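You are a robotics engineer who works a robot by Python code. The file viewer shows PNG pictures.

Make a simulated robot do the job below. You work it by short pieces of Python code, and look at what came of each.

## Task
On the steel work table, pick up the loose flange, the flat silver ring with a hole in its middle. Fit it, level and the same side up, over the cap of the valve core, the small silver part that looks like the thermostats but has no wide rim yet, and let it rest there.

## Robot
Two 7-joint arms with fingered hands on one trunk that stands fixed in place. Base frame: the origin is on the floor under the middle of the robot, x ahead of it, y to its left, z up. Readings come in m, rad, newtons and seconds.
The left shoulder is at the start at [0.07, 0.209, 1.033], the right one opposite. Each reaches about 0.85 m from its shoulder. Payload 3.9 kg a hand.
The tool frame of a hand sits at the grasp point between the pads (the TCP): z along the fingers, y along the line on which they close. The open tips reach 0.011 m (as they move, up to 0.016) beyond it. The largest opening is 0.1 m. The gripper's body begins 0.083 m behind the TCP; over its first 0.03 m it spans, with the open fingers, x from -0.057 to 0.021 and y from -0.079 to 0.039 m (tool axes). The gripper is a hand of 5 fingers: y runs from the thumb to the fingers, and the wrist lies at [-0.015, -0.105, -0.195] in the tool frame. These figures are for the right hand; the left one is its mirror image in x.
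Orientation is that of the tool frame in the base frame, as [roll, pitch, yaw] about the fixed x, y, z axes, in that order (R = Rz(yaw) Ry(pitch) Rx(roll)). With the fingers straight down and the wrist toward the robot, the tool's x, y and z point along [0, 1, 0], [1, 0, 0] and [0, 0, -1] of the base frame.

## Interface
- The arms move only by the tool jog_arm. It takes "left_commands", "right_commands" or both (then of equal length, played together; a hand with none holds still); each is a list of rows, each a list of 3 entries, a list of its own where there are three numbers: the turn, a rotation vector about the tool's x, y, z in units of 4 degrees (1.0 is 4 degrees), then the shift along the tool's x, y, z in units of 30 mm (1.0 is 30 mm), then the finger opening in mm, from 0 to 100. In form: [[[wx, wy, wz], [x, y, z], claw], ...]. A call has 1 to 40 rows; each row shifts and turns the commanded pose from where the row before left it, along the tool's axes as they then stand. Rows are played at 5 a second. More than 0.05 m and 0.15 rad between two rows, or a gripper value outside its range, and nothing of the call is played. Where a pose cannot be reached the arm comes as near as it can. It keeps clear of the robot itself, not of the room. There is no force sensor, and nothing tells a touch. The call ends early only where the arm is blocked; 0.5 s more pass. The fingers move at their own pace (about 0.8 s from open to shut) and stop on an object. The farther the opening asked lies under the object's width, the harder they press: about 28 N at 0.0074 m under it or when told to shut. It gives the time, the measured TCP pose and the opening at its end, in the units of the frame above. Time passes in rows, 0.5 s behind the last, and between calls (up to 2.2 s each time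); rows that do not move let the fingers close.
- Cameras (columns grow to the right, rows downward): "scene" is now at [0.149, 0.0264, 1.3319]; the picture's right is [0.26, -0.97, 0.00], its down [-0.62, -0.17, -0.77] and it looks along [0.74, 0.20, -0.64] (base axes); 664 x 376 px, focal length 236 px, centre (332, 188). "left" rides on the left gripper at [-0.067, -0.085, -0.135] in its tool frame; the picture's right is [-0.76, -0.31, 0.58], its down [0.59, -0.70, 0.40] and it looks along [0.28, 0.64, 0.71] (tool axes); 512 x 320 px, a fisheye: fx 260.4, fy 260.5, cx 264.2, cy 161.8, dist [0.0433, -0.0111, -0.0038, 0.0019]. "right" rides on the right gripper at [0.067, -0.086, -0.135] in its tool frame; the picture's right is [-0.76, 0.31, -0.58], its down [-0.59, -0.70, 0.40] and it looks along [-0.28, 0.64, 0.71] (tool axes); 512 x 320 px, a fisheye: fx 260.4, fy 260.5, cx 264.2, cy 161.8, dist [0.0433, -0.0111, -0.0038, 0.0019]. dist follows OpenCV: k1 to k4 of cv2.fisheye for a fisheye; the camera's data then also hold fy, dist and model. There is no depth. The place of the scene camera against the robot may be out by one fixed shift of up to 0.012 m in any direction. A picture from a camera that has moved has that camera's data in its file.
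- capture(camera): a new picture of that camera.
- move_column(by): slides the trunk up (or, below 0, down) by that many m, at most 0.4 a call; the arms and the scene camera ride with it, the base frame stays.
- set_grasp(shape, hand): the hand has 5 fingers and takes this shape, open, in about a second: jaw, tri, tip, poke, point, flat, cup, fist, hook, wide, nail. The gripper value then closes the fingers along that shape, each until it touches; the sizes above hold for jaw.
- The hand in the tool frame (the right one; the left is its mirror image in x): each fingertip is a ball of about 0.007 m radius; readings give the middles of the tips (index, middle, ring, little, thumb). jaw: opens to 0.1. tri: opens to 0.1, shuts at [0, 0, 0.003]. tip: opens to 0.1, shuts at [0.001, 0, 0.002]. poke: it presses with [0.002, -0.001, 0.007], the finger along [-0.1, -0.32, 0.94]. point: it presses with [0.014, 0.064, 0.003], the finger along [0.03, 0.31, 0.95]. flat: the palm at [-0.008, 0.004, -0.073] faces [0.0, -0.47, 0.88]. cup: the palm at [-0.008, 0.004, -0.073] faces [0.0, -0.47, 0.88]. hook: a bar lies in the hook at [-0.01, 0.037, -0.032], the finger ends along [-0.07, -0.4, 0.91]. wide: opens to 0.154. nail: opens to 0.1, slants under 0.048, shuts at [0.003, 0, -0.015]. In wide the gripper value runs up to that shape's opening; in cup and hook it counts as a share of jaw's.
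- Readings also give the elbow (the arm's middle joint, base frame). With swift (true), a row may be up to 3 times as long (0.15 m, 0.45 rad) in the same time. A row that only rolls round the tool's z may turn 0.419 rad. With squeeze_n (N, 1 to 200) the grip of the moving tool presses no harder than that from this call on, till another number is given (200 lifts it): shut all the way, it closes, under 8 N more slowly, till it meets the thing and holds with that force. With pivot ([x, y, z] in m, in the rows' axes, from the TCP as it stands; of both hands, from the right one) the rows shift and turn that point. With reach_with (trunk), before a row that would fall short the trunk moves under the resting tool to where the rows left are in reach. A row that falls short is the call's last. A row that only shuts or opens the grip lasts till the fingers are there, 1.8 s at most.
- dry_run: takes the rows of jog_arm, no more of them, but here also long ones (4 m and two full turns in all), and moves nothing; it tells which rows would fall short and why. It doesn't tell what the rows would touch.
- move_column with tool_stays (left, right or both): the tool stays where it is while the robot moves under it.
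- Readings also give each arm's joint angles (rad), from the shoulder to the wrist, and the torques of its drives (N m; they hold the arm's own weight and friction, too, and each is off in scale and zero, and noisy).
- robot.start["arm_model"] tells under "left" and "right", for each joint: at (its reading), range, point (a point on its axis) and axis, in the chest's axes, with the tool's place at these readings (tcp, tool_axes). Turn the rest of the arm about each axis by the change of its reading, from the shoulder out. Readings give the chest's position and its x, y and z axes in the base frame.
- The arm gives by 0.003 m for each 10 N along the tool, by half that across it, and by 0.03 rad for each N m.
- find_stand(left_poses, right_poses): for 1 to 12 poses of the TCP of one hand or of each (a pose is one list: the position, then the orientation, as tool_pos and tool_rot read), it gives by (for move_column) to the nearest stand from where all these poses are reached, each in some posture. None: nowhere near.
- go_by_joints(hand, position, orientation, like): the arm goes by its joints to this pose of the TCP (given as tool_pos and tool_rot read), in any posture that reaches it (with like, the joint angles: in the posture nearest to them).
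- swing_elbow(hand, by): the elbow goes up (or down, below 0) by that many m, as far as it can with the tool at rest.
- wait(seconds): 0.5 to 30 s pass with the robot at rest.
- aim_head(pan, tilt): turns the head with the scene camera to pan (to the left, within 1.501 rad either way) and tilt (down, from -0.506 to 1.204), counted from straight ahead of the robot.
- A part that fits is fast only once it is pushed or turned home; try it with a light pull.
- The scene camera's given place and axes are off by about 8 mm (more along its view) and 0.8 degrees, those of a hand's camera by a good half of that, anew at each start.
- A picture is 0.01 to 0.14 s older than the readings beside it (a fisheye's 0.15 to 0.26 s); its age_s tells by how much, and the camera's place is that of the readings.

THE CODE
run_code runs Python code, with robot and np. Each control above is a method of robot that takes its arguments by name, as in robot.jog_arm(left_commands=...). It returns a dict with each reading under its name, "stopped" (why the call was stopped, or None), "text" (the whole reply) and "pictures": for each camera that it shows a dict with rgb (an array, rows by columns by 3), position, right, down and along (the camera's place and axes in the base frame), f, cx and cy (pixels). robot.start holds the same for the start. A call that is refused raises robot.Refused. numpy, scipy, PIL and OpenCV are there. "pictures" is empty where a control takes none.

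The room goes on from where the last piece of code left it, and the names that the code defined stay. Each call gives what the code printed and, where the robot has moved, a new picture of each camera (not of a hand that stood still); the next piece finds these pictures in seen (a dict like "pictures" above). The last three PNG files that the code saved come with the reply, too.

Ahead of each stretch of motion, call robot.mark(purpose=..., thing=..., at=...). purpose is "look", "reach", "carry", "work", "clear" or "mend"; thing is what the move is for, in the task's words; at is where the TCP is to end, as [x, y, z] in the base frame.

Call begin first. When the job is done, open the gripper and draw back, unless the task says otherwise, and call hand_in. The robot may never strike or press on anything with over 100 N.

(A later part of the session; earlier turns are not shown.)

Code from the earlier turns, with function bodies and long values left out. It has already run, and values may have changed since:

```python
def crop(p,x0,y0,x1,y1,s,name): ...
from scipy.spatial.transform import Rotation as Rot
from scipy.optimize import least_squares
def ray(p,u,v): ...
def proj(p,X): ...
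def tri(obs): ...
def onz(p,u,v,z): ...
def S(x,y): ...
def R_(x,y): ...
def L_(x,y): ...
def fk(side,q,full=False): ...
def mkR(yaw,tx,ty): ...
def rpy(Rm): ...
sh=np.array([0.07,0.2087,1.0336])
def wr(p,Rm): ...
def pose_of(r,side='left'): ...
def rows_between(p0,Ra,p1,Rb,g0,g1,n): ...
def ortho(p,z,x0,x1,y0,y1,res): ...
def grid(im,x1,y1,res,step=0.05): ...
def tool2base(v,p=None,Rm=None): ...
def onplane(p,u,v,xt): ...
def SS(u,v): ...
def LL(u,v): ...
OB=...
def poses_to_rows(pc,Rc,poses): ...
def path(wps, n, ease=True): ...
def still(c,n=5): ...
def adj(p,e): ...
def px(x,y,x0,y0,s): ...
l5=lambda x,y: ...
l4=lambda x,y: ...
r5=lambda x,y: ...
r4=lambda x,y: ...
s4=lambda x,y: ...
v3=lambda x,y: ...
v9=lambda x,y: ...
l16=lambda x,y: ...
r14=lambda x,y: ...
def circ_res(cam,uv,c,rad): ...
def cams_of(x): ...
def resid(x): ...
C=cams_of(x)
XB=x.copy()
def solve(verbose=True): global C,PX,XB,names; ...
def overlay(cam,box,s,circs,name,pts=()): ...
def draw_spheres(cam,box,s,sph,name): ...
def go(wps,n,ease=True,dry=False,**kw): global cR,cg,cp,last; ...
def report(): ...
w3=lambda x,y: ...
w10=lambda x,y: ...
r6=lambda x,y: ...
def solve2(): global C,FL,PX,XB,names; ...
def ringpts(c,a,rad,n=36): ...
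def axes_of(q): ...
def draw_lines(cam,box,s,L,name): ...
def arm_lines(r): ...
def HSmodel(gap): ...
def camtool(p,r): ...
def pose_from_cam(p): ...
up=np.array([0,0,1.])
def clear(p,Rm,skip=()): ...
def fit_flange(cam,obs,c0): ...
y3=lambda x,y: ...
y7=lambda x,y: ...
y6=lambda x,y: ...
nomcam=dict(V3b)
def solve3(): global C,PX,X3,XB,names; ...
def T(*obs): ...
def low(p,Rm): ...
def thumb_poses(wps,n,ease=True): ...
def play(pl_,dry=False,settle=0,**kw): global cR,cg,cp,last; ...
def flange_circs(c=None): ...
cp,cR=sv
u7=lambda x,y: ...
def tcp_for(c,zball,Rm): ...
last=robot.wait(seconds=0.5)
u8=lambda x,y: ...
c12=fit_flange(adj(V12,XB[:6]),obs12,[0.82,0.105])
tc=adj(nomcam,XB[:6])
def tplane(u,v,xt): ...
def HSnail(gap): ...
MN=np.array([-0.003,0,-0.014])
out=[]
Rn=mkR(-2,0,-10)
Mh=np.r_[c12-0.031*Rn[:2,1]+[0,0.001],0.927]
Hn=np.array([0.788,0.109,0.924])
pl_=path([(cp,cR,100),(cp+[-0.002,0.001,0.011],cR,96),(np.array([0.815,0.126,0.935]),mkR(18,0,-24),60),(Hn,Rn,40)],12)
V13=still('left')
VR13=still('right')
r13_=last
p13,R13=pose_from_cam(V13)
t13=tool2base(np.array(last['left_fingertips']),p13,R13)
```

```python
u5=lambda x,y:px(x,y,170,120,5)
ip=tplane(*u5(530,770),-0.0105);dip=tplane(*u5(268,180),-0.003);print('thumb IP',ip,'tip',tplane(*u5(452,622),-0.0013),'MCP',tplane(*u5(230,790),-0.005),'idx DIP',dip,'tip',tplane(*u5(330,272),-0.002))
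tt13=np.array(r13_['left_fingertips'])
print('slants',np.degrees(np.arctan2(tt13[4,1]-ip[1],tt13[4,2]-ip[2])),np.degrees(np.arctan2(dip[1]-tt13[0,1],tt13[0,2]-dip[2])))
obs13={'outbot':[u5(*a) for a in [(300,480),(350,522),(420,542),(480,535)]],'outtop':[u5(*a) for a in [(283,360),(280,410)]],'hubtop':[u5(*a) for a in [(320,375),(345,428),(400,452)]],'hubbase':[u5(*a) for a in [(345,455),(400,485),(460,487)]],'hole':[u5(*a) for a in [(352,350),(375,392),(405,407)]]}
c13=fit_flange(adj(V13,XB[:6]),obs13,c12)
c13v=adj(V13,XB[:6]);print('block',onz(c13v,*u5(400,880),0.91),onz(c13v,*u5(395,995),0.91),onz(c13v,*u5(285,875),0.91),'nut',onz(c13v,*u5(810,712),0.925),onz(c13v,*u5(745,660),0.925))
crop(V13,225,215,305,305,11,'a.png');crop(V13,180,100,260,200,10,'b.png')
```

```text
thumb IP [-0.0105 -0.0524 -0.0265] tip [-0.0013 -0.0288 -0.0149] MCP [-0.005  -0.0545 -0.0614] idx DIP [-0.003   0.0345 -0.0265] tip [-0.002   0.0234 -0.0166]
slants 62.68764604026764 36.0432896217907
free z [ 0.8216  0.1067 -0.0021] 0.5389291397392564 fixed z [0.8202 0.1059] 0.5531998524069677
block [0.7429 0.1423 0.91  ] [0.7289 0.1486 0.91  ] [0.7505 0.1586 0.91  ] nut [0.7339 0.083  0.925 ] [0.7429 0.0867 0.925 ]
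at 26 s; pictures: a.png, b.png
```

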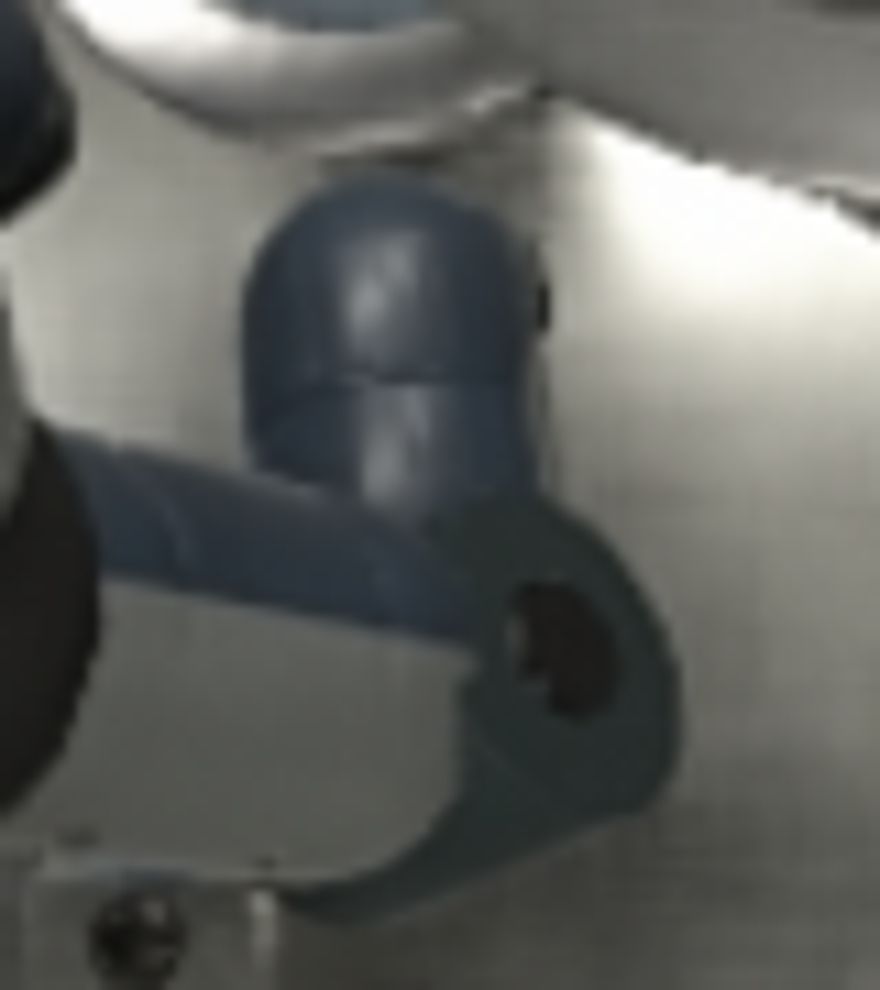

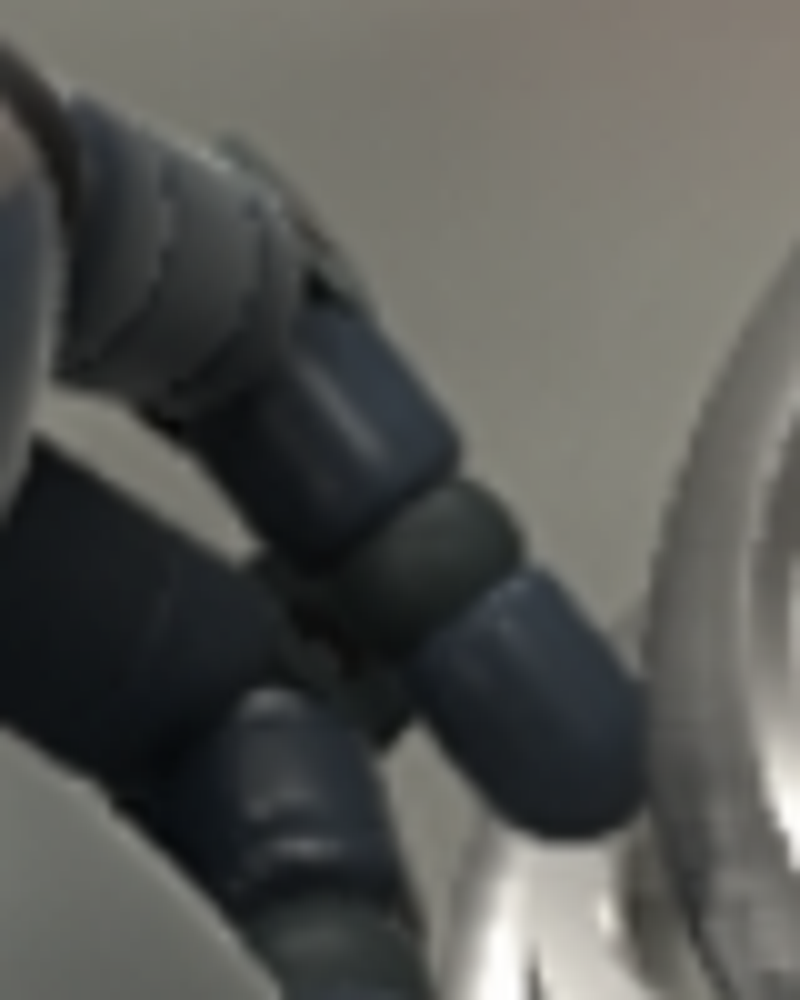

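```python
MN=np.array([-0.0018,-0.0009,-0.014]);cF=np.array([0.8208,0.1058])
Gn=np.r_[cF-0.030*Rn[:2,1],0.9075]-Rn@MN-[-0.0004,0.0008,0];print(Gn,np.linalg.norm(wr(Gn,Rn)-sh))
HS=HSnail(0.04);HS[3]=[-0.002,-0.0545,-0.061,0.013];print(clear(Gn,Rn))
robot.mark(purpose='reach',thing='flange',at=[float(a) for a in Gn])
pl_=[(Gn+[-0.001,0.0005,dz],Rn,40) for dz in [0.023,0.014]]+[(Gn+[0,0,dz],Rn,40) for dz in [0.007,0.003,0]]
play(pl_,settle=1,squeeze_n=3)
V14=still('left');VR14=still('right');r14_=last;p14,R14=pose_from_cam(V14);print(p14);t14=tool2base(np.array(last['left_fingertips']),p14,R14)
overlay(adj(V14,XB[:6]),(170,120,370,320),5,flange_circs(cF),'a.png',[(t14[0],(255,0,0)),(t14[4],(255,0,0))]);crop(VR14,60,10,190,120,8,'b.png')
```

```text
[0.7921 0.1054 0.8934] 0.6229086524410592
[(0.0123, 'nut', 2), (0.0143, 'stand', 15), (0.0144, 'hose1', 7)]
stopped None t 28.0 pos [0.7931 0.1065 0.8939] err [0.001  0.0011 0.0005] [0.0039 0.0005 0.0019] gap 0.0395
tips [[-0.0022, 0.0271, -0.0143], [0.0077, -0.0112, -0.0315], [0.0238, -0.0165, -0.0406], [0.0332, -0.0147, -0.0489], [-0.0019, -0.0272, -0.0146]]
tips base [[0.8202 0.1058 0.9083]
 [0.766  0.1082 0.9087]]
q [1.686, 0.136, 1.408, 0.407, -1.087, -1.121, 0.593] tau [20.59, -0.2, 2.57, -1.45, -0.2, 0.27, 0.03] elbow [0.357, 0.2212, 1.0619] chest [-0.0007, -0.0007, 1.0349]
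[0.7915 0.1049 0.8936]
at 28 s; pictures: scene, left, a.png, b.png
```

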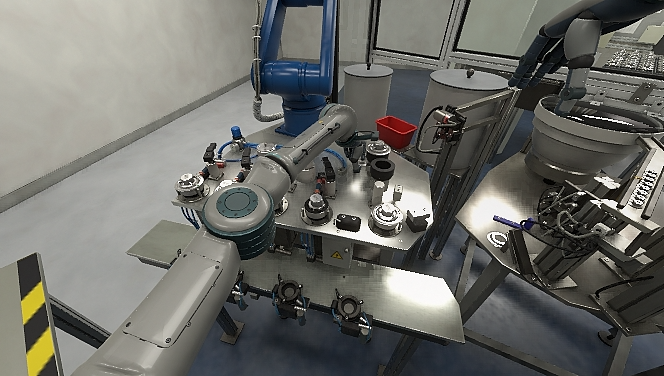

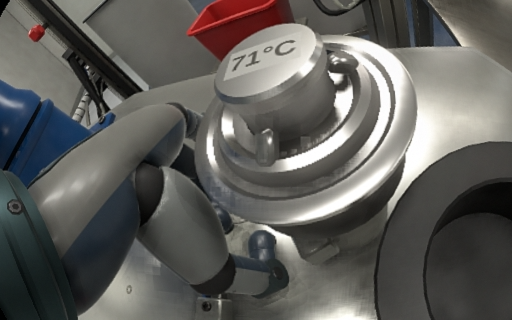

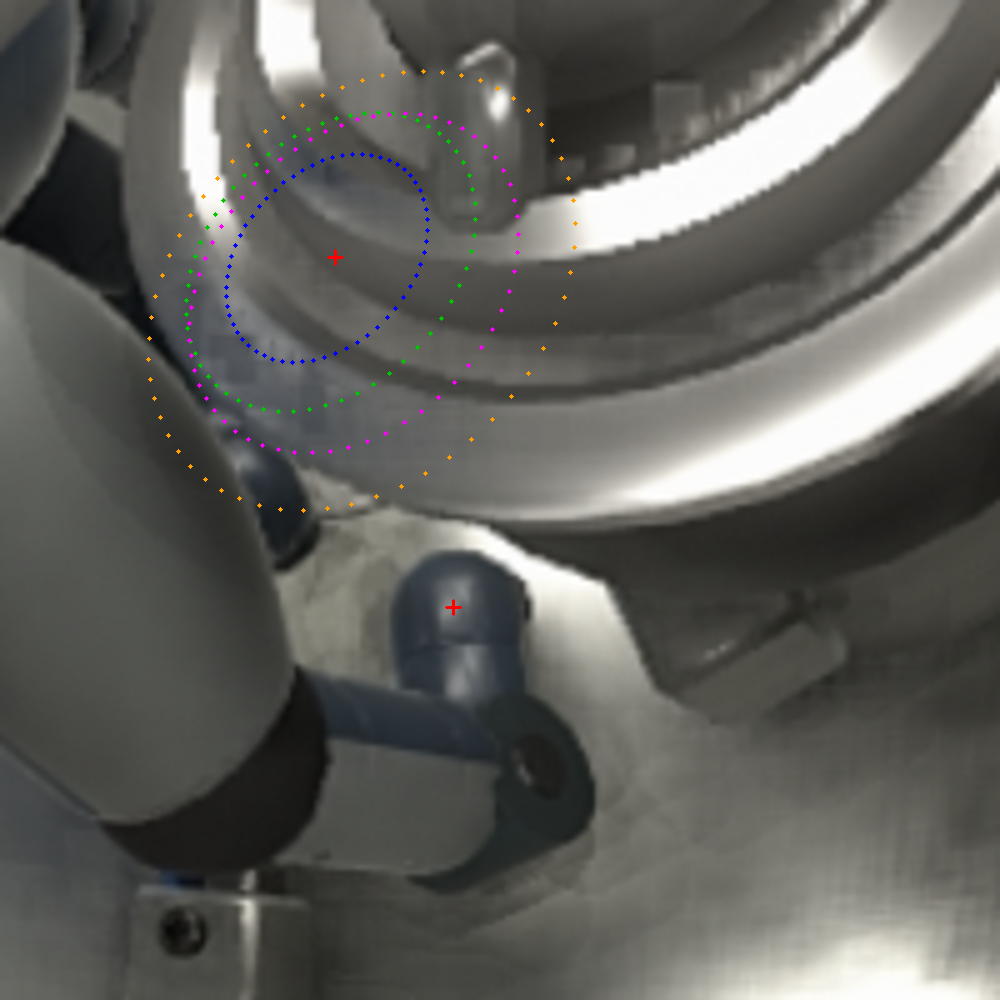

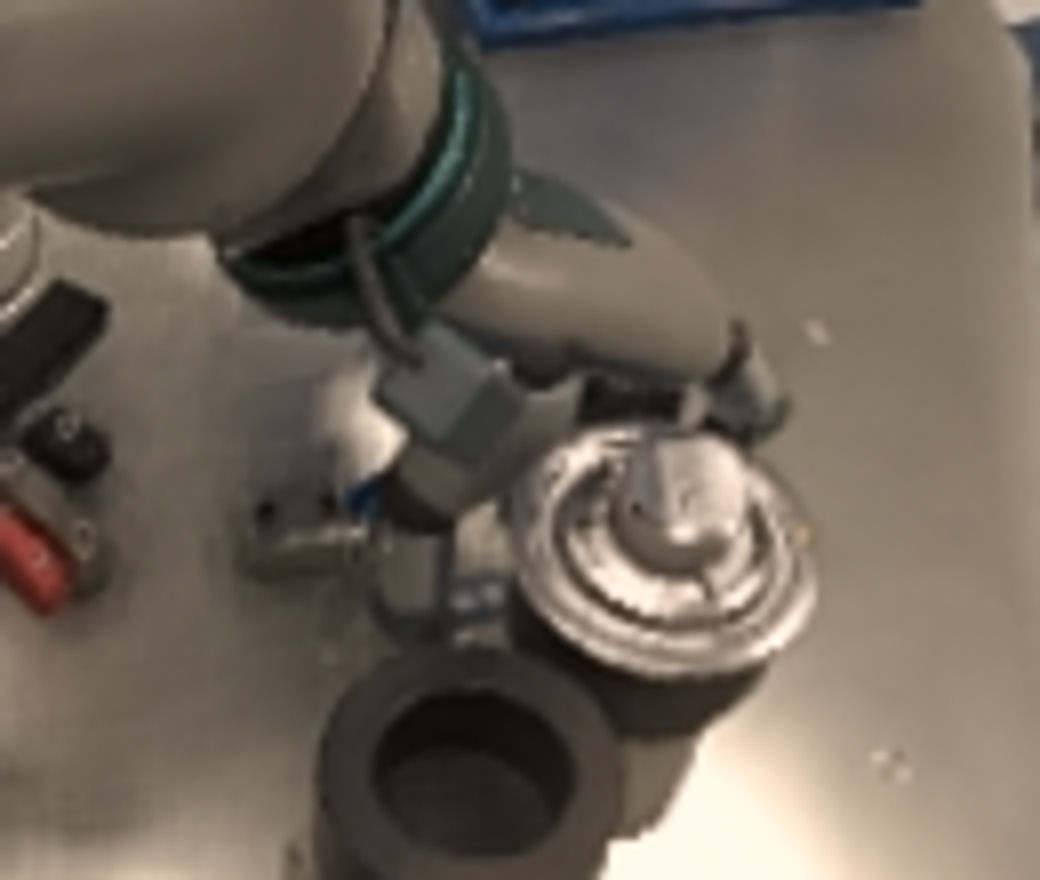

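```python
play([(cp+[0,0,-0.0012],cR,40),(cp+[0,0,-0.0012],cR,0)],squeeze_n=5)
V15=still('left',2);r15_=last;p15,R15=pose_from_cam(V15);print(p15);t15=tool2base(np.array(last['left_fingertips']),p15,R15)
crop(V15,190,180,330,320,7,'a.png')
```

```text
stopped None t 28.9 pos [0.7937 0.1077 0.8932] err [0.0016 0.0023 0.001 ] [ 0.0026 -0.0005 -0.0001] gap 0.0283
tips [[-0.003, 0.0189, -0.0146], [0.0077, -0.0112, -0.0315], [0.0238, -0.0165, -0.0406], [0.0332, -0.0147, -0.0489], [-0.0012, -0.0225, -0.0155]]
tips base [[0.8126 0.1066 0.9081]
 [0.7713 0.11   0.9087]]
q [1.688, 0.145, 1.403, 0.422, -1.093, -1.114, 0.6] tau [19.4, 0.3, 2.76, -0.83, 0.08, 0.21, 0.03] elbow [0.3556, 0.2236, 1.0627] chest [-0.0008, -0.0008, 1.0348]
[0.7916 0.1047 0.892 ]
at 29 s; pictures: scene, left, a.png
```

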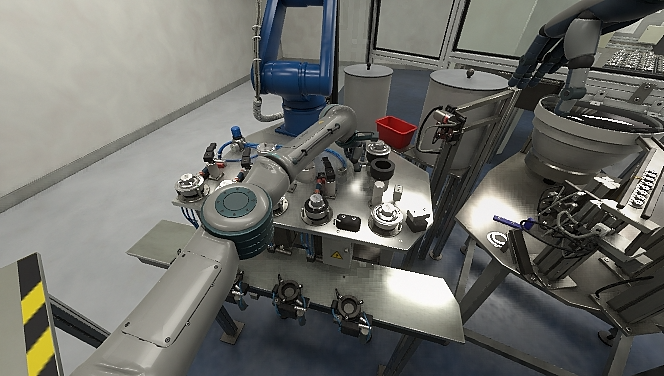

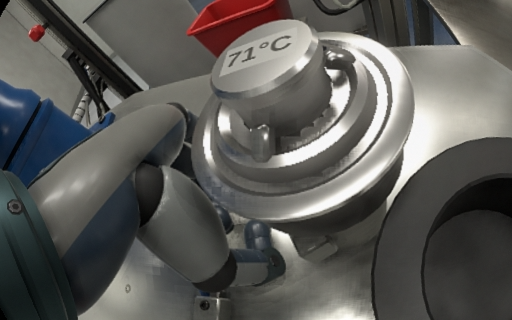

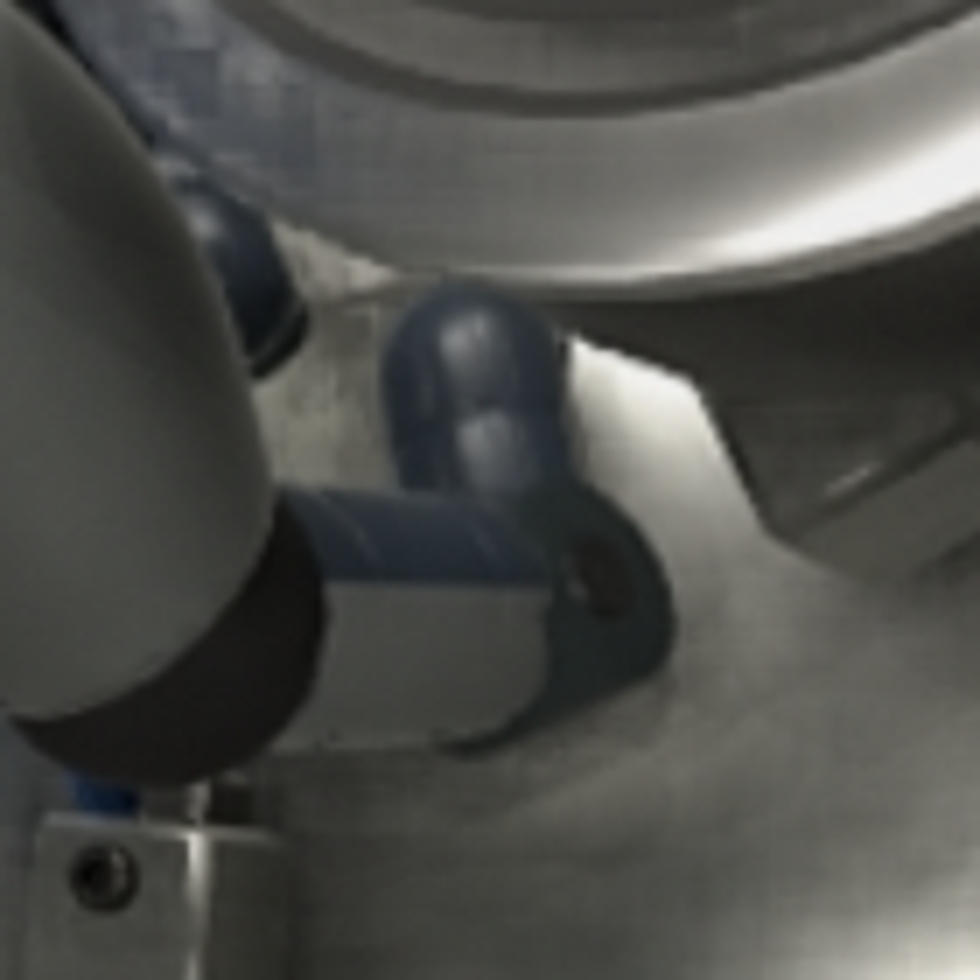

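```python
last=robot.wait(seconds=1.0);report()
V15=still('left',2);r15_=last;p15,R15=pose_from_cam(V15);print(p15)
crop(V15,190,180,330,320,7,'a.png')
```

```text
stopped None t 30.4 pos [0.7918 0.1058 0.8938] err [-0.0003  0.0004  0.0016] [ 0.0036  0.0005 -0.0001] gap 0.0117
tips [[-0.0039, 0.0119, -0.0148], [0.0081, -0.0154, -0.0422], [0.0224, -0.0192, -0.0487], [0.0311, -0.0182, -0.0576], [-0.0026, -0.0155, -0.0141]]
tips base [[0.8037 0.1041 0.909 ]
 [0.7764 0.1062 0.9082]]
q [1.688, 0.145, 1.405, 0.422, -1.091, -1.117, 0.6] tau [19.94, 0.04, 2.88, -1.0, -0.05, 0.5, 0.02] elbow [0.3556, 0.2236, 1.0627] chest [-0.001, -0.0007, 1.0348]
[0.7912 0.1049 0.8924]
at 30 s; pictures: scene, left, a.png
```

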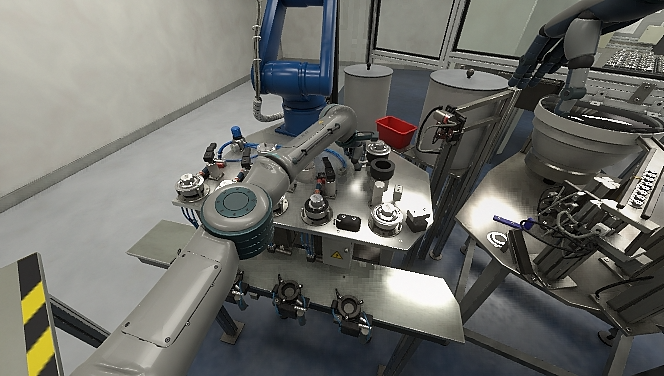

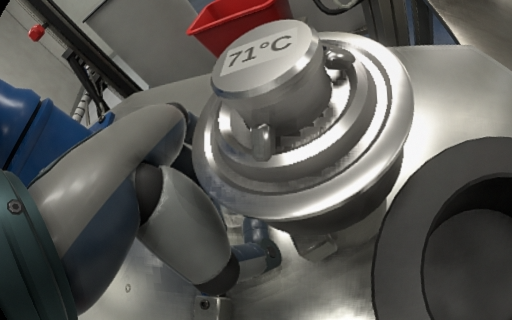

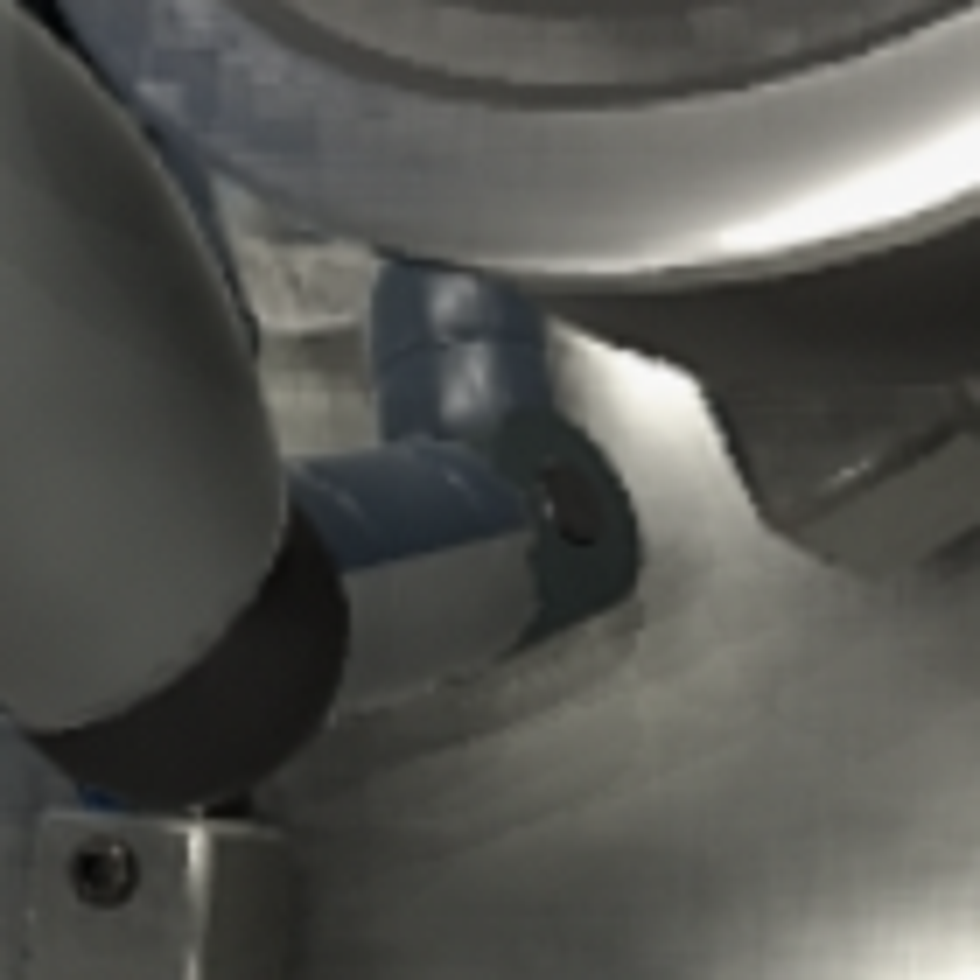

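```python
robot.mark(purpose='carry',thing='flange',at=[0.522,0.171,0.95])
b0=cp.copy()
play([(b0+[0,dy,dz],cR,0) for dy,dz in [(0,0.004),(0.001,0.010),(0.004,0.017)]],settle=2)
V16=still('left',2);r16_=last;p16,R16=pose_from_cam(V16);print(p16)
crop(V16,170,120,330,320,5,'a.png')
```

```text
stopped None t 31.7 pos [0.7923 0.109  0.9105] err [ 0.0002 -0.0004  0.0013] [ 0.0036  0.0005 -0.0001] gap 0.0124
tips [[-0.0039, 0.0119, -0.0148], [0.008, -0.0141, -0.0428], [0.0236, -0.0193, -0.0511], [0.0322, -0.0173, -0.0589], [-0.0033, -0.0152, -0.0156]]
tips base [[0.8042 0.1073 0.9257]
 [0.7771 0.109  0.9265]]
q [1.71, 0.136, 1.408, 0.4, -1.068, -1.15, 0.592] tau [22.17, 0.22, 2.82, -1.37, -0.04, 0.62, 0.07] elbow [0.3586, 0.2202, 1.0716] chest [-0.0005, -0.0007, 1.0348]
[0.7918 0.1082 0.9106]
at 32 s; pictures: scene, left, a.png
```

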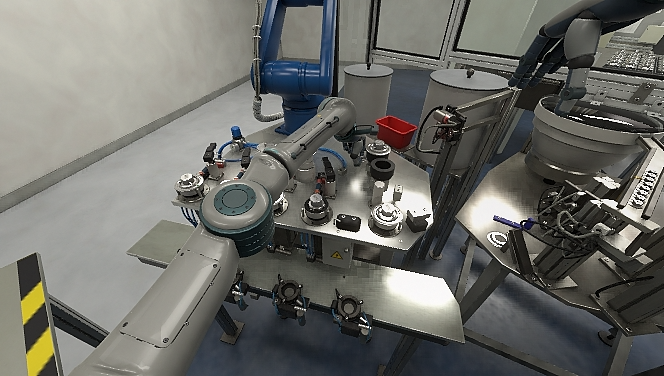

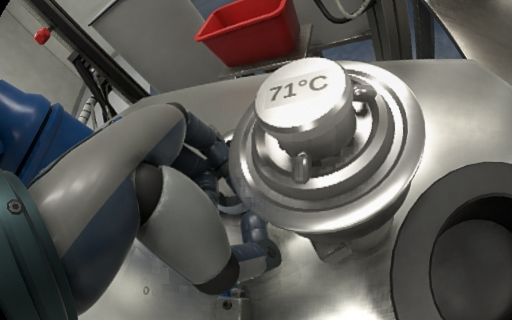

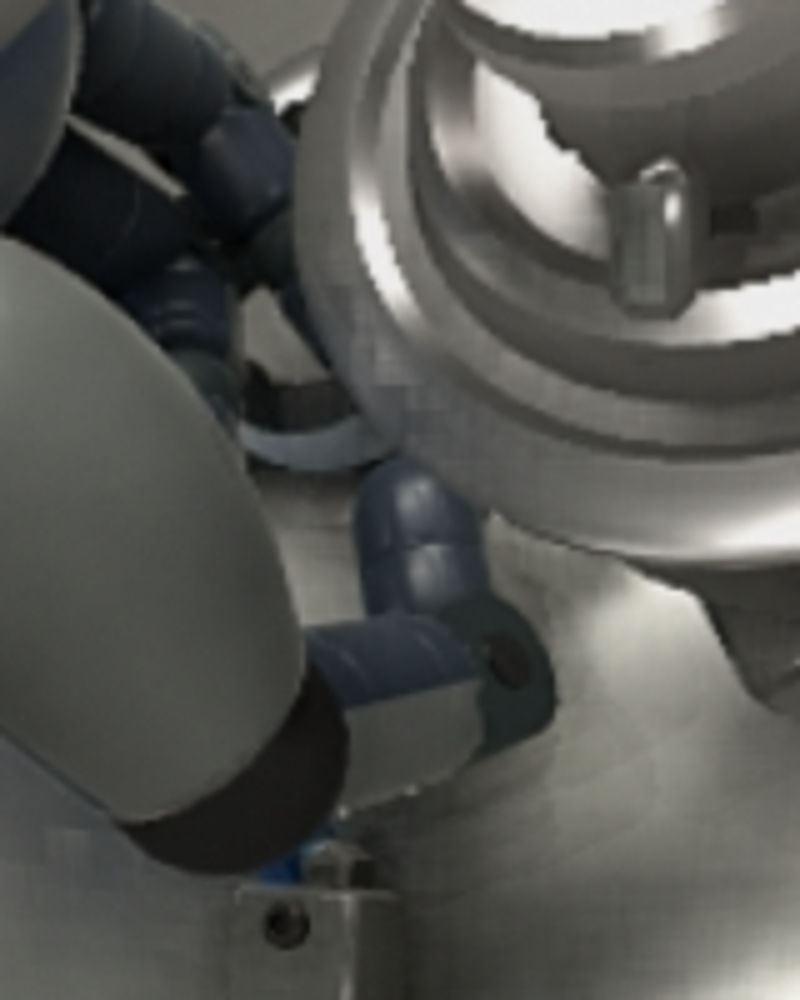

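```python
cx_,cy_,z0,z1,z2,z3,rR,rT,rH,rB=XB[18:28]
PROF={'outbot':(0,rR),'outtop':(z1-z0,rR),'hubtop':(z2-z0,rT),'hole':(z2-z0,rH),'hubbase':(z3-z0,rB),'holebot':(0,rH)};print(PROF)
COL={'outbot':(255,0,0),'outtop':(255,160,0),'hubtop':(0,200,0),'hole':(0,0,255),'hubbase':(255,0,255),'holebot':(0,255,255)}
def fl_circs(c,Rf,keys=('outtop','hubtop','hole','hubbase')):return [(c+Rf[:,2]*PROF[k][0],PROF[k][1],COL[k],Rf) for k in keys]
t16=tool2base(np.array(r16_['left_fingertips']),p16,R16)
cf=t16[0]+0.0094*R16[:,1]+[0,0,-0.0092];print(cf)
overlay(adj(V16,XB[:6]),(170,110,310,260),7,fl_circs(cf,np.eye(3)),'a.png');crop(V16,170,110,310,260,7,'b.png')
```

```text
{'outbot': (0, np.float64(0.03481199262351165)), 'outtop': (np.float64(0.0021388427201008975), np.float64(0.03481199262351165)), 'hubtop': (np.float64(0.008252172590901496), np.float64(0.023250059008010072)), 'hole': (np.float64(0.008252172590901496), np.float64(0.01621300795116193)), 'hubbase': (np.float64(0.00247746908084967), np.float64(0.02687491575853771)), 'holebot': (0, np.float64(0.01621300795116193))}
[0.8131 0.1061 0.9166]
at 32 s; pictures: a.png, b.png
```

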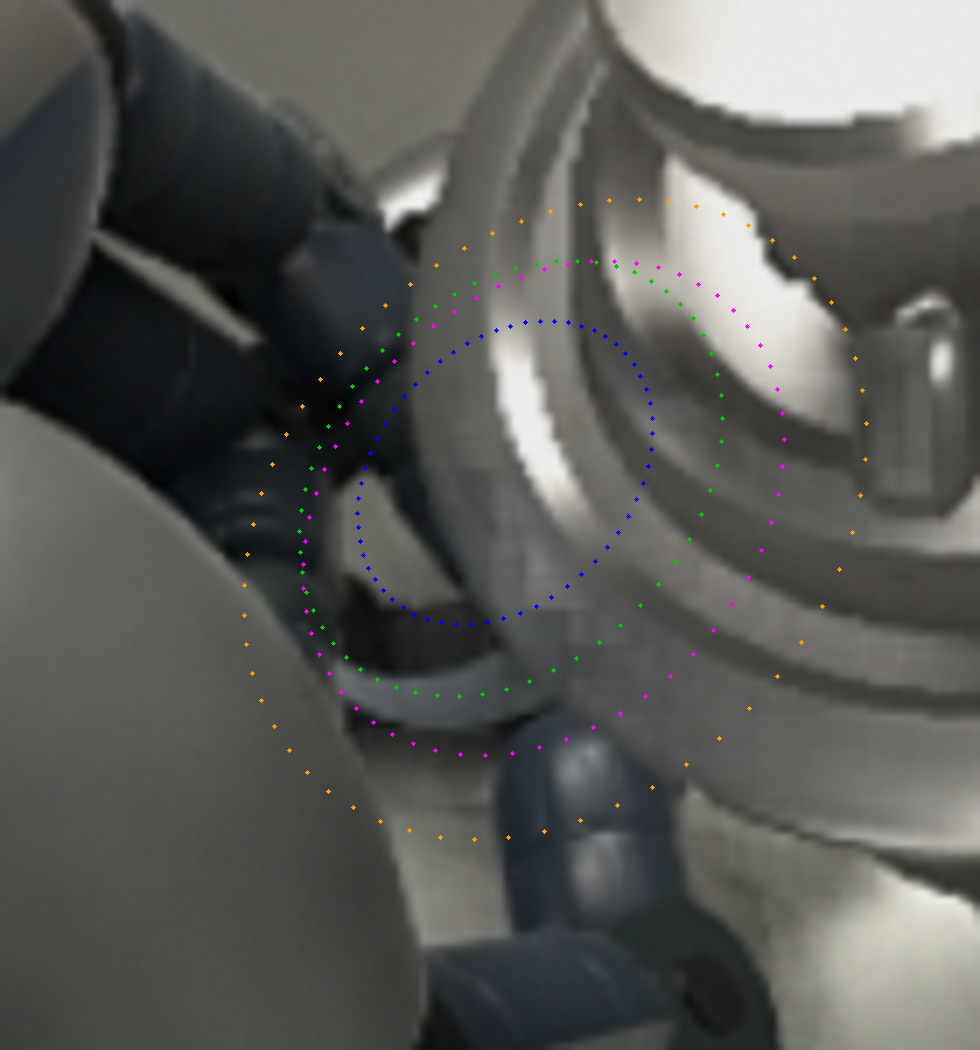

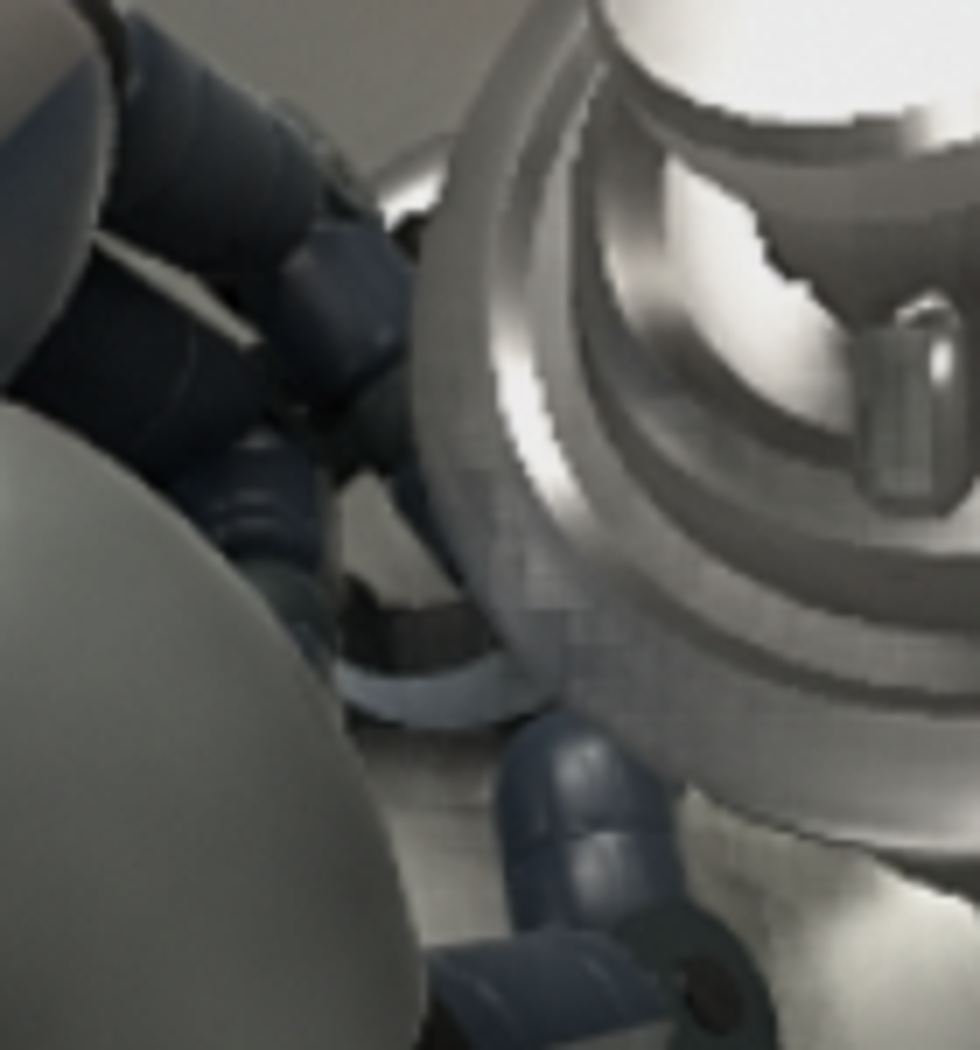

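```python
K1=np.array([0.784,0.136,0.948])
pl_=path([(cp,cR,0),(np.array([0.790,0.127,0.924]),cR,0),(K1,cR,0)],6)
play(pl_,settle=1)
V17=still('left',3);VR17=still('right',3);r17_=last;p17,R17=pose_from_cam(V17);print(p17)
crop(V17,190,110,330,270,7,'a.png');crop(VR17,70,0,180,90,10,'b.png')
```

```text
stopped None t 33.4 pos [0.7842 0.1366 0.9483] err [0.0002 0.0006 0.0003] [ 0.0034  0.0015 -0.0011] gap 0.0124
tips [[-0.0039, 0.0119, -0.0148], [0.008, -0.0141, -0.0428], [0.0236, -0.0193, -0.0511], [0.0322, -0.0173, -0.0589], [-0.0033, -0.0152, -0.0156]]
tips base [[0.7961 0.1349 0.9635]
 [0.769  0.1366 0.9643]]
q [1.784, 0.229, 1.401, 0.489, -1.026, -1.216, 0.613] tau [21.68, -0.77, 3.93, -1.71, 0.07, 0.51, -0.01] elbow [0.3507, 0.245, 1.0911] chest [-0.0004, -0.0008, 1.0348]
[0.7853 0.1363 0.948 ]
at 33 s; pictures: scene, left, a.png, b.png
```

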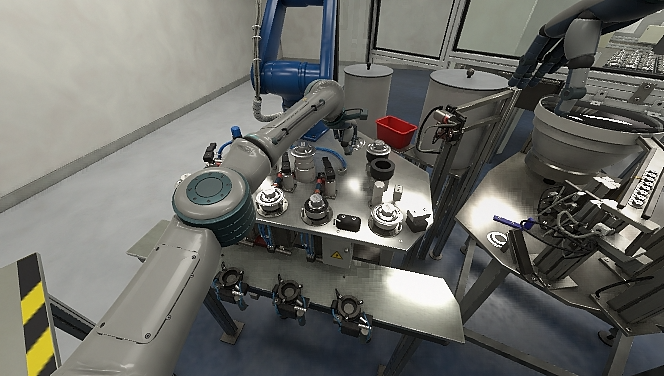

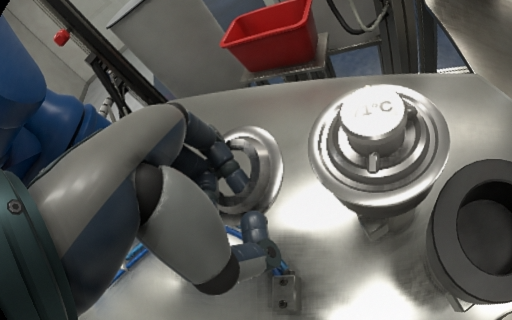

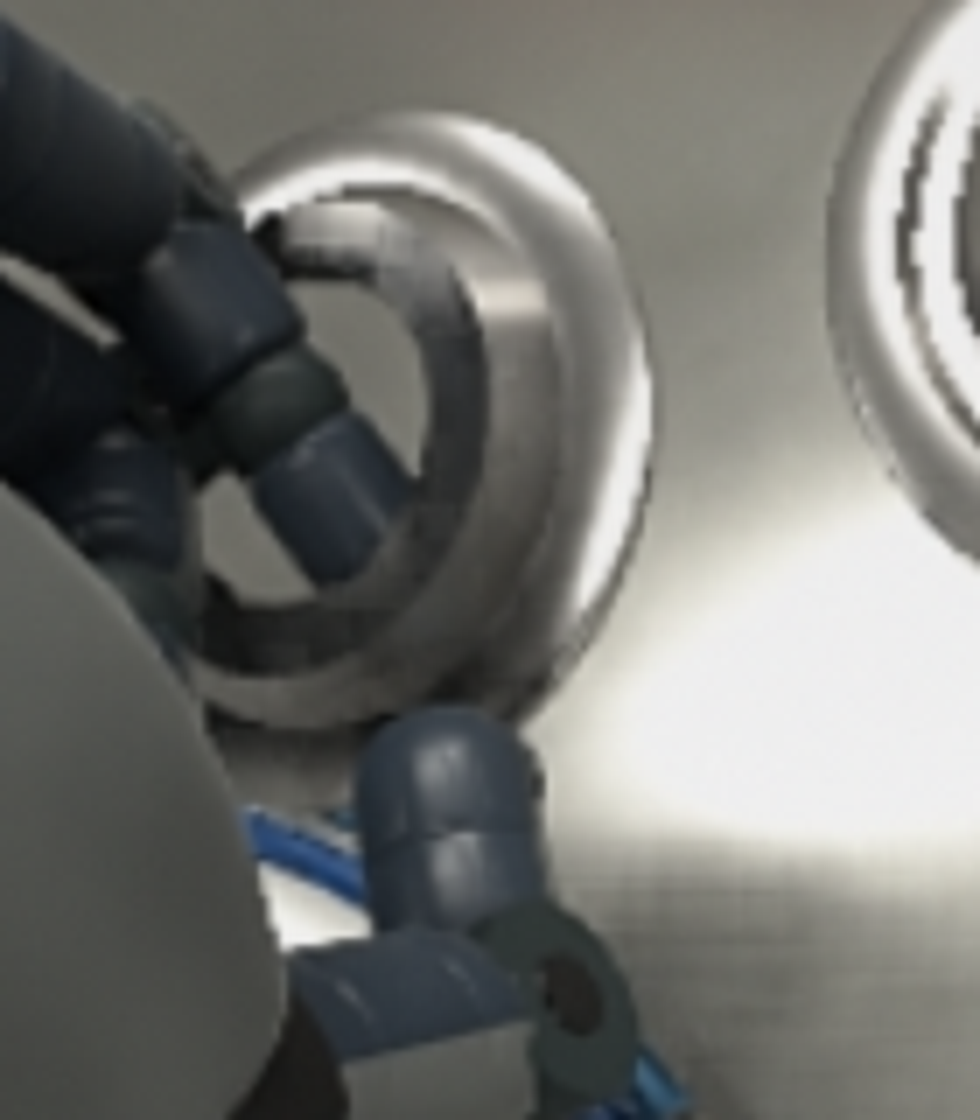

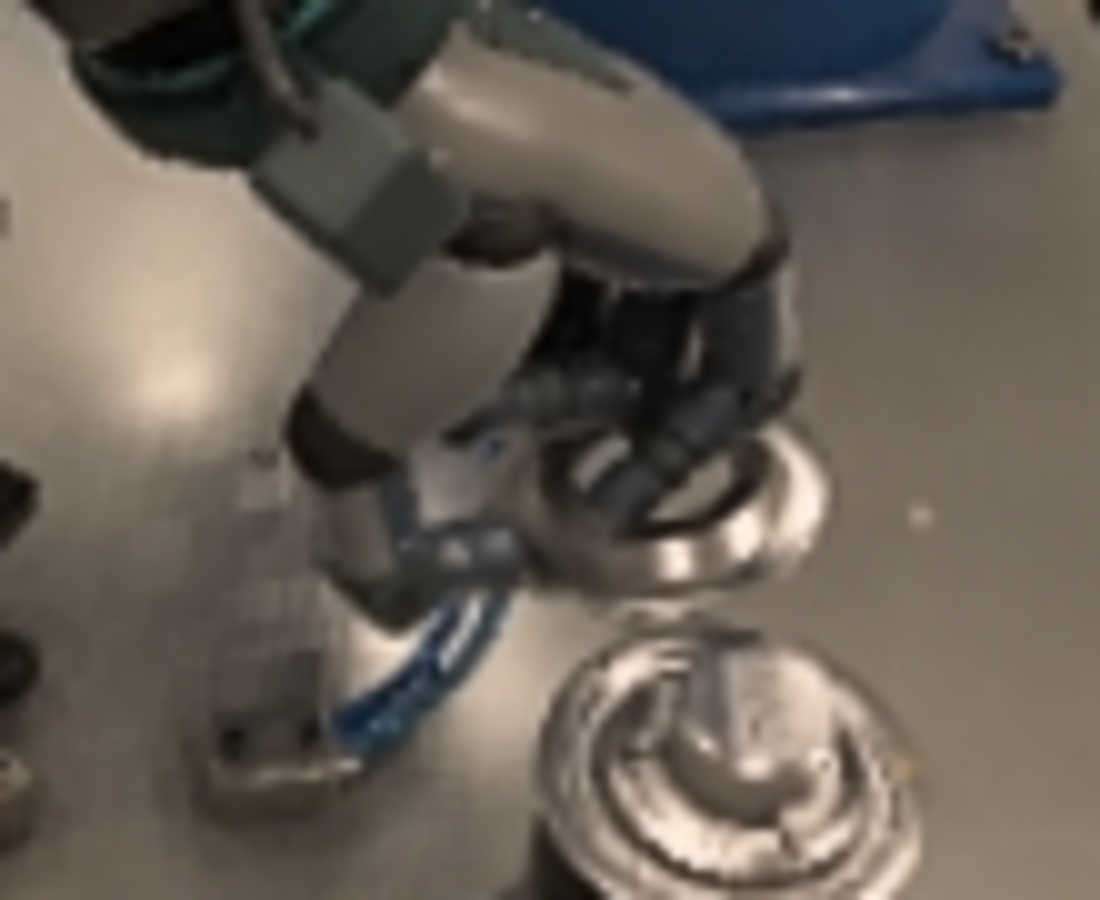

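```python
def circ_res3(cam,uv,c,Rf,z,rad):
    n=Rf[:,2];cc=c+n*z;d=ray(cam,*uv);X=cam['position']+d*((cc-cam['position'])@n)/(d@n)
    e=X-cc;e/=np.linalg.norm(e);Y=cc+rad*e;Tg=np.cross(n,e)*1e-3
    a,b=proj(cam,np.array([Y,Y+Tg]));t=(b-a)/np.linalg.norm(b-a)
    return (uv[0]-a[0])*t[1]-(uv[1]-a[1])*t[0]
def fit_pose(sets,c0,rv0=(0,0)):
    def f(x):
        Rf=Rot.from_rotvec([x[3],x[4],0]).as_matrix()
        return [circ_res3(cam,uv,x[:3],Rf,*PROF[k])/s for cam,obs,s in sets for k in obs for uv in obs[k]]
    s=least_squares(f,[*c0,*rv0],x_scale=[.001]*3+[.02]*2,loss='soft_l1');Rf=Rot.from_rotvec([s.x[3],s.x[4],0]).as_matrix()
    print('c',s.x[:3],'normal',Rf[:,2],'tilt',np.degrees(s.x[3:]),'rms',np.std(s.fun),'sd',np.sqrt(np.diag(np.linalg.inv(s.jac.T@s.jac))));return s.x[:3],Rf
u7=lambda x,y:px(x,y,190,110,7)
o17={'outtop':[u7(*a) for a in [(240,178),(320,128),(420,110),(510,133),(590,200),(640,310),(657,420)]],
'outbot':[u7(*a) for a in [(640,540),(595,645),(530,720),(300,820)]],
'hubtop':[u7(*a) for a in [(300,205),(370,203),(450,265),(485,350),(485,440),(455,540),(410,610),(340,660),(270,678),(210,668)]],
'hole':[u7(*a) for a in [(380,290),(415,350),(428,420),(415,490),(380,555),(330,595),(270,607),(215,585)]],
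'hubbase':[u7(*a) for a in [(300,203),(380,186),(470,210),(535,285),(560,390),(548,510),(505,615),(430,690),(320,730),(240,720)]]}
o17['hubtop']=o17['hubtop'][2:];o17['hubbase']=o17['hubbase'][1:]
c17v=adj(V17,XB[:6]);cr17=adj(VR17,XB[6:12])
cf17,Rf17=fit_pose([(c17v,o17,0.7)],[0.805,0.134,0.963],(0,-0.3))
overlay(c17v,(190,110,330,270),7,fl_circs(cf17,Rf17,PROF),'a.png');overlay(cr17,(100,25,170,75),14,fl_circs(cf17,Rf17),'b.png')
cT=R17.T@(cf17-p17);RT=R17.T@Rf17;print('in tool',cT,RT[:,2])
tt17=np.array(r17_['left_fingertips']);print('tips in flange frame',(tt17[[0,4]]-cT)@RT)
```

```text
c [0.8094 0.1354 0.9614] normal [-0.1416  0.2305  0.9627] tilt [-13.3735  -8.2165] rms 0.8348436532431466 sd [0.0007 0.0003 0.0008 0.0236 0.0137]
in tool [-0.0023  0.0241 -0.0134] [ 0.0544 -0.1537 -0.9866]
tips in flange frame [[-0.0119 -0.0014  0.0032]
 [-0.0385 -0.0004  0.0082]]
at 33 s; pictures: a.png, b.png
```

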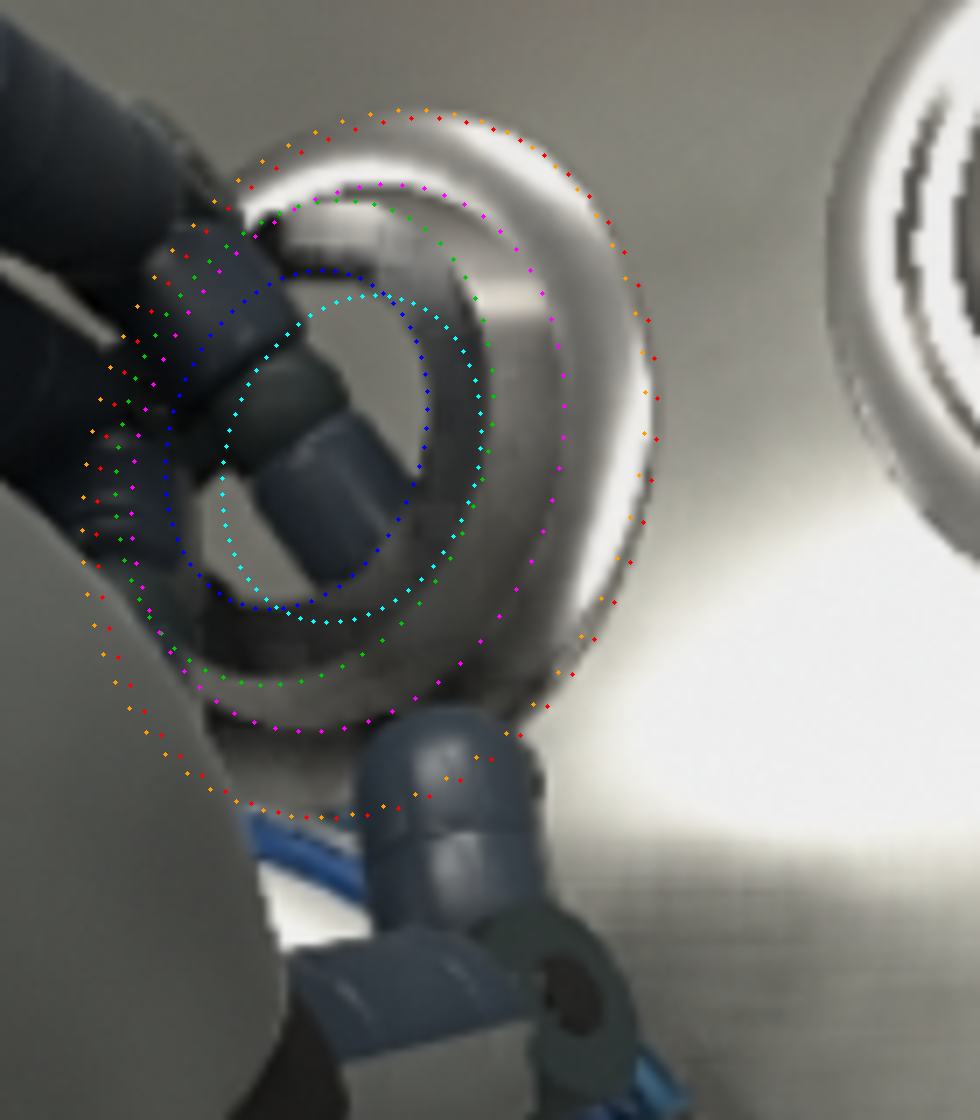

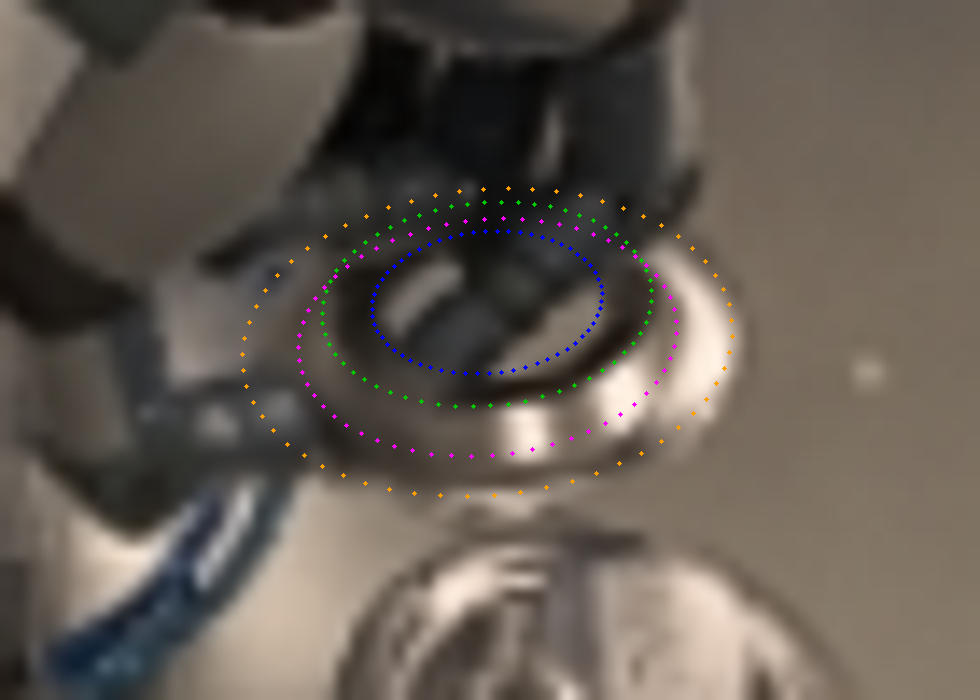

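```python
l12=lambda x,y:px(x,y,410,120,12)
cL=C['L0'];capz=0.9546
def fit_circle(sets,c0,r0,fixz=None):
    def f(x):return [circ_res(cam,uv,np.array([x[0],x[1],x[2] if fixz is None else fixz]),x[3])/s for cam,pts_,s in sets for uv in pts_]+[(x[2]-c0[2])/0.02]
    s=least_squares(f,[*c0,r0],x_scale=0.001);print(s.x,'rms',np.std(s.fun));return s.x
print('cap top');fit_circle([(cL,[l12(*a) for a in [(272,240),(295,175),(360,135),(430,138),(490,185),(512,255),(490,325),(420,372),(340,362),(290,310)]],1)],[0.5475,0.171,capz],0.015,capz)
print('collar');fit_circle([(cL,[l12(*a) for a in [(250,310),(270,400),(330,455),(400,468),(480,440),(535,365),(540,300)]],1)],[0.5475,0.171,0.94],0.019,0.939)
print('nest');fit_circle([(cL,[l12(*a) for a in [(168,320),(200,450),(290,520),(400,545),(520,510),(595,430),(622,320),(560,190),(400,120),(260,165)]],1)],[0.5475,0.171,0.93],0.028,0.932)
print('pins',[onz(cL,*l12(*a),0.932) for a in [(272,565),(655,295),(228,150)]])
Xc=np.array([0.5475,0.1713,capz])
print([ (z,onz(cL,*l12(395,330),z)) for z in [0.935,0.94]],[(z,onz(cL,*l12(395,335),z)) for z in [0.93]])
def align(a,b):
    v=np.cross(a,b);s=np.linalg.norm(v);return Rot.from_rotvec(v/s*np.arctan2(s,a@b)).as_matrix() if s>1e-9 else np.eye(3)
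def place_R(yaw,theta,nT):
    Rb=mkR(yaw,0,0);d=Rb[:,1];n=np.cos(np.radians(theta))*up+np.sin(np.radians(theta))*d
    return align(Rb@nT,n)@Rb
nT=RT[:,2]
for yaw in [10,0,-15,-30]:
  for th in [0,10,15]:
    Rp=place_R(yaw,th,nT);pp=Xc+[0,0,0.004]-Rp@cT
    pl_=path([(cp,cR,0),(np.array([0.74,0.155,1.01]),cR,0),(pp+[0.02,0,0.065],Rp,0),(pp+[0,0,0.03],Rp,0),(pp,Rp,0)],16)
    print(yaw,th,pp,robot.dry_run(left_commands=poses_to_rows(cp,cR,pl_))['text'].split('\n')[0])
```

```text
cap top
[0.5466 0.1714 0.9546 0.0153] rms 0.3294713243669705
collar
[0.5446 0.1723 0.94   0.0185] rms 0.11578528349771712
nest
[0.5477 0.1709 0.93   0.0291] rms 0.15763958794304703
pins [array([0.527 , 0.1993, 0.932 ]), array([0.5352, 0.1392, 0.932 ]), array([0.5802, 0.1775, 0.932 ])]
[(0.935, array([0.5459, 0.1716, 0.935 ])), (0.94, array([0.5437, 0.1727, 0.94  ]))] [(0.93, array([0.5475, 0.1707, 0.93  ]))]
10 0 [0.5215 0.1697 0.9492] every row is in reach
10 10 [0.5203 0.1696 0.9539] every row is in reach
10 15 [0.52   0.1696 0.9562] every row is in reach
0 0 [0.5216 0.1742 0.9492] every row is in reach
0 10 [0.5204 0.1744 0.9539] every row is in reach
0 15 [0.5201 0.1744 0.9562] every row is in reach
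-15 0 [0.5233 0.1808 0.9492] every row is in reach
-15 10 [0.5221 0.1813 0.9539] every row is in reach
-15 15 [0.5219 0.1814 0.9562] every row is in reach
-30 0 [0.5266 0.1868 0.9492] every row is in reach
-30 10 [0.5256 0.1875 0.9539] every row is in reach
-30 15 [0.5254 0.1877 0.9562] every row is in reach
at 33 s; pictures: scene
```

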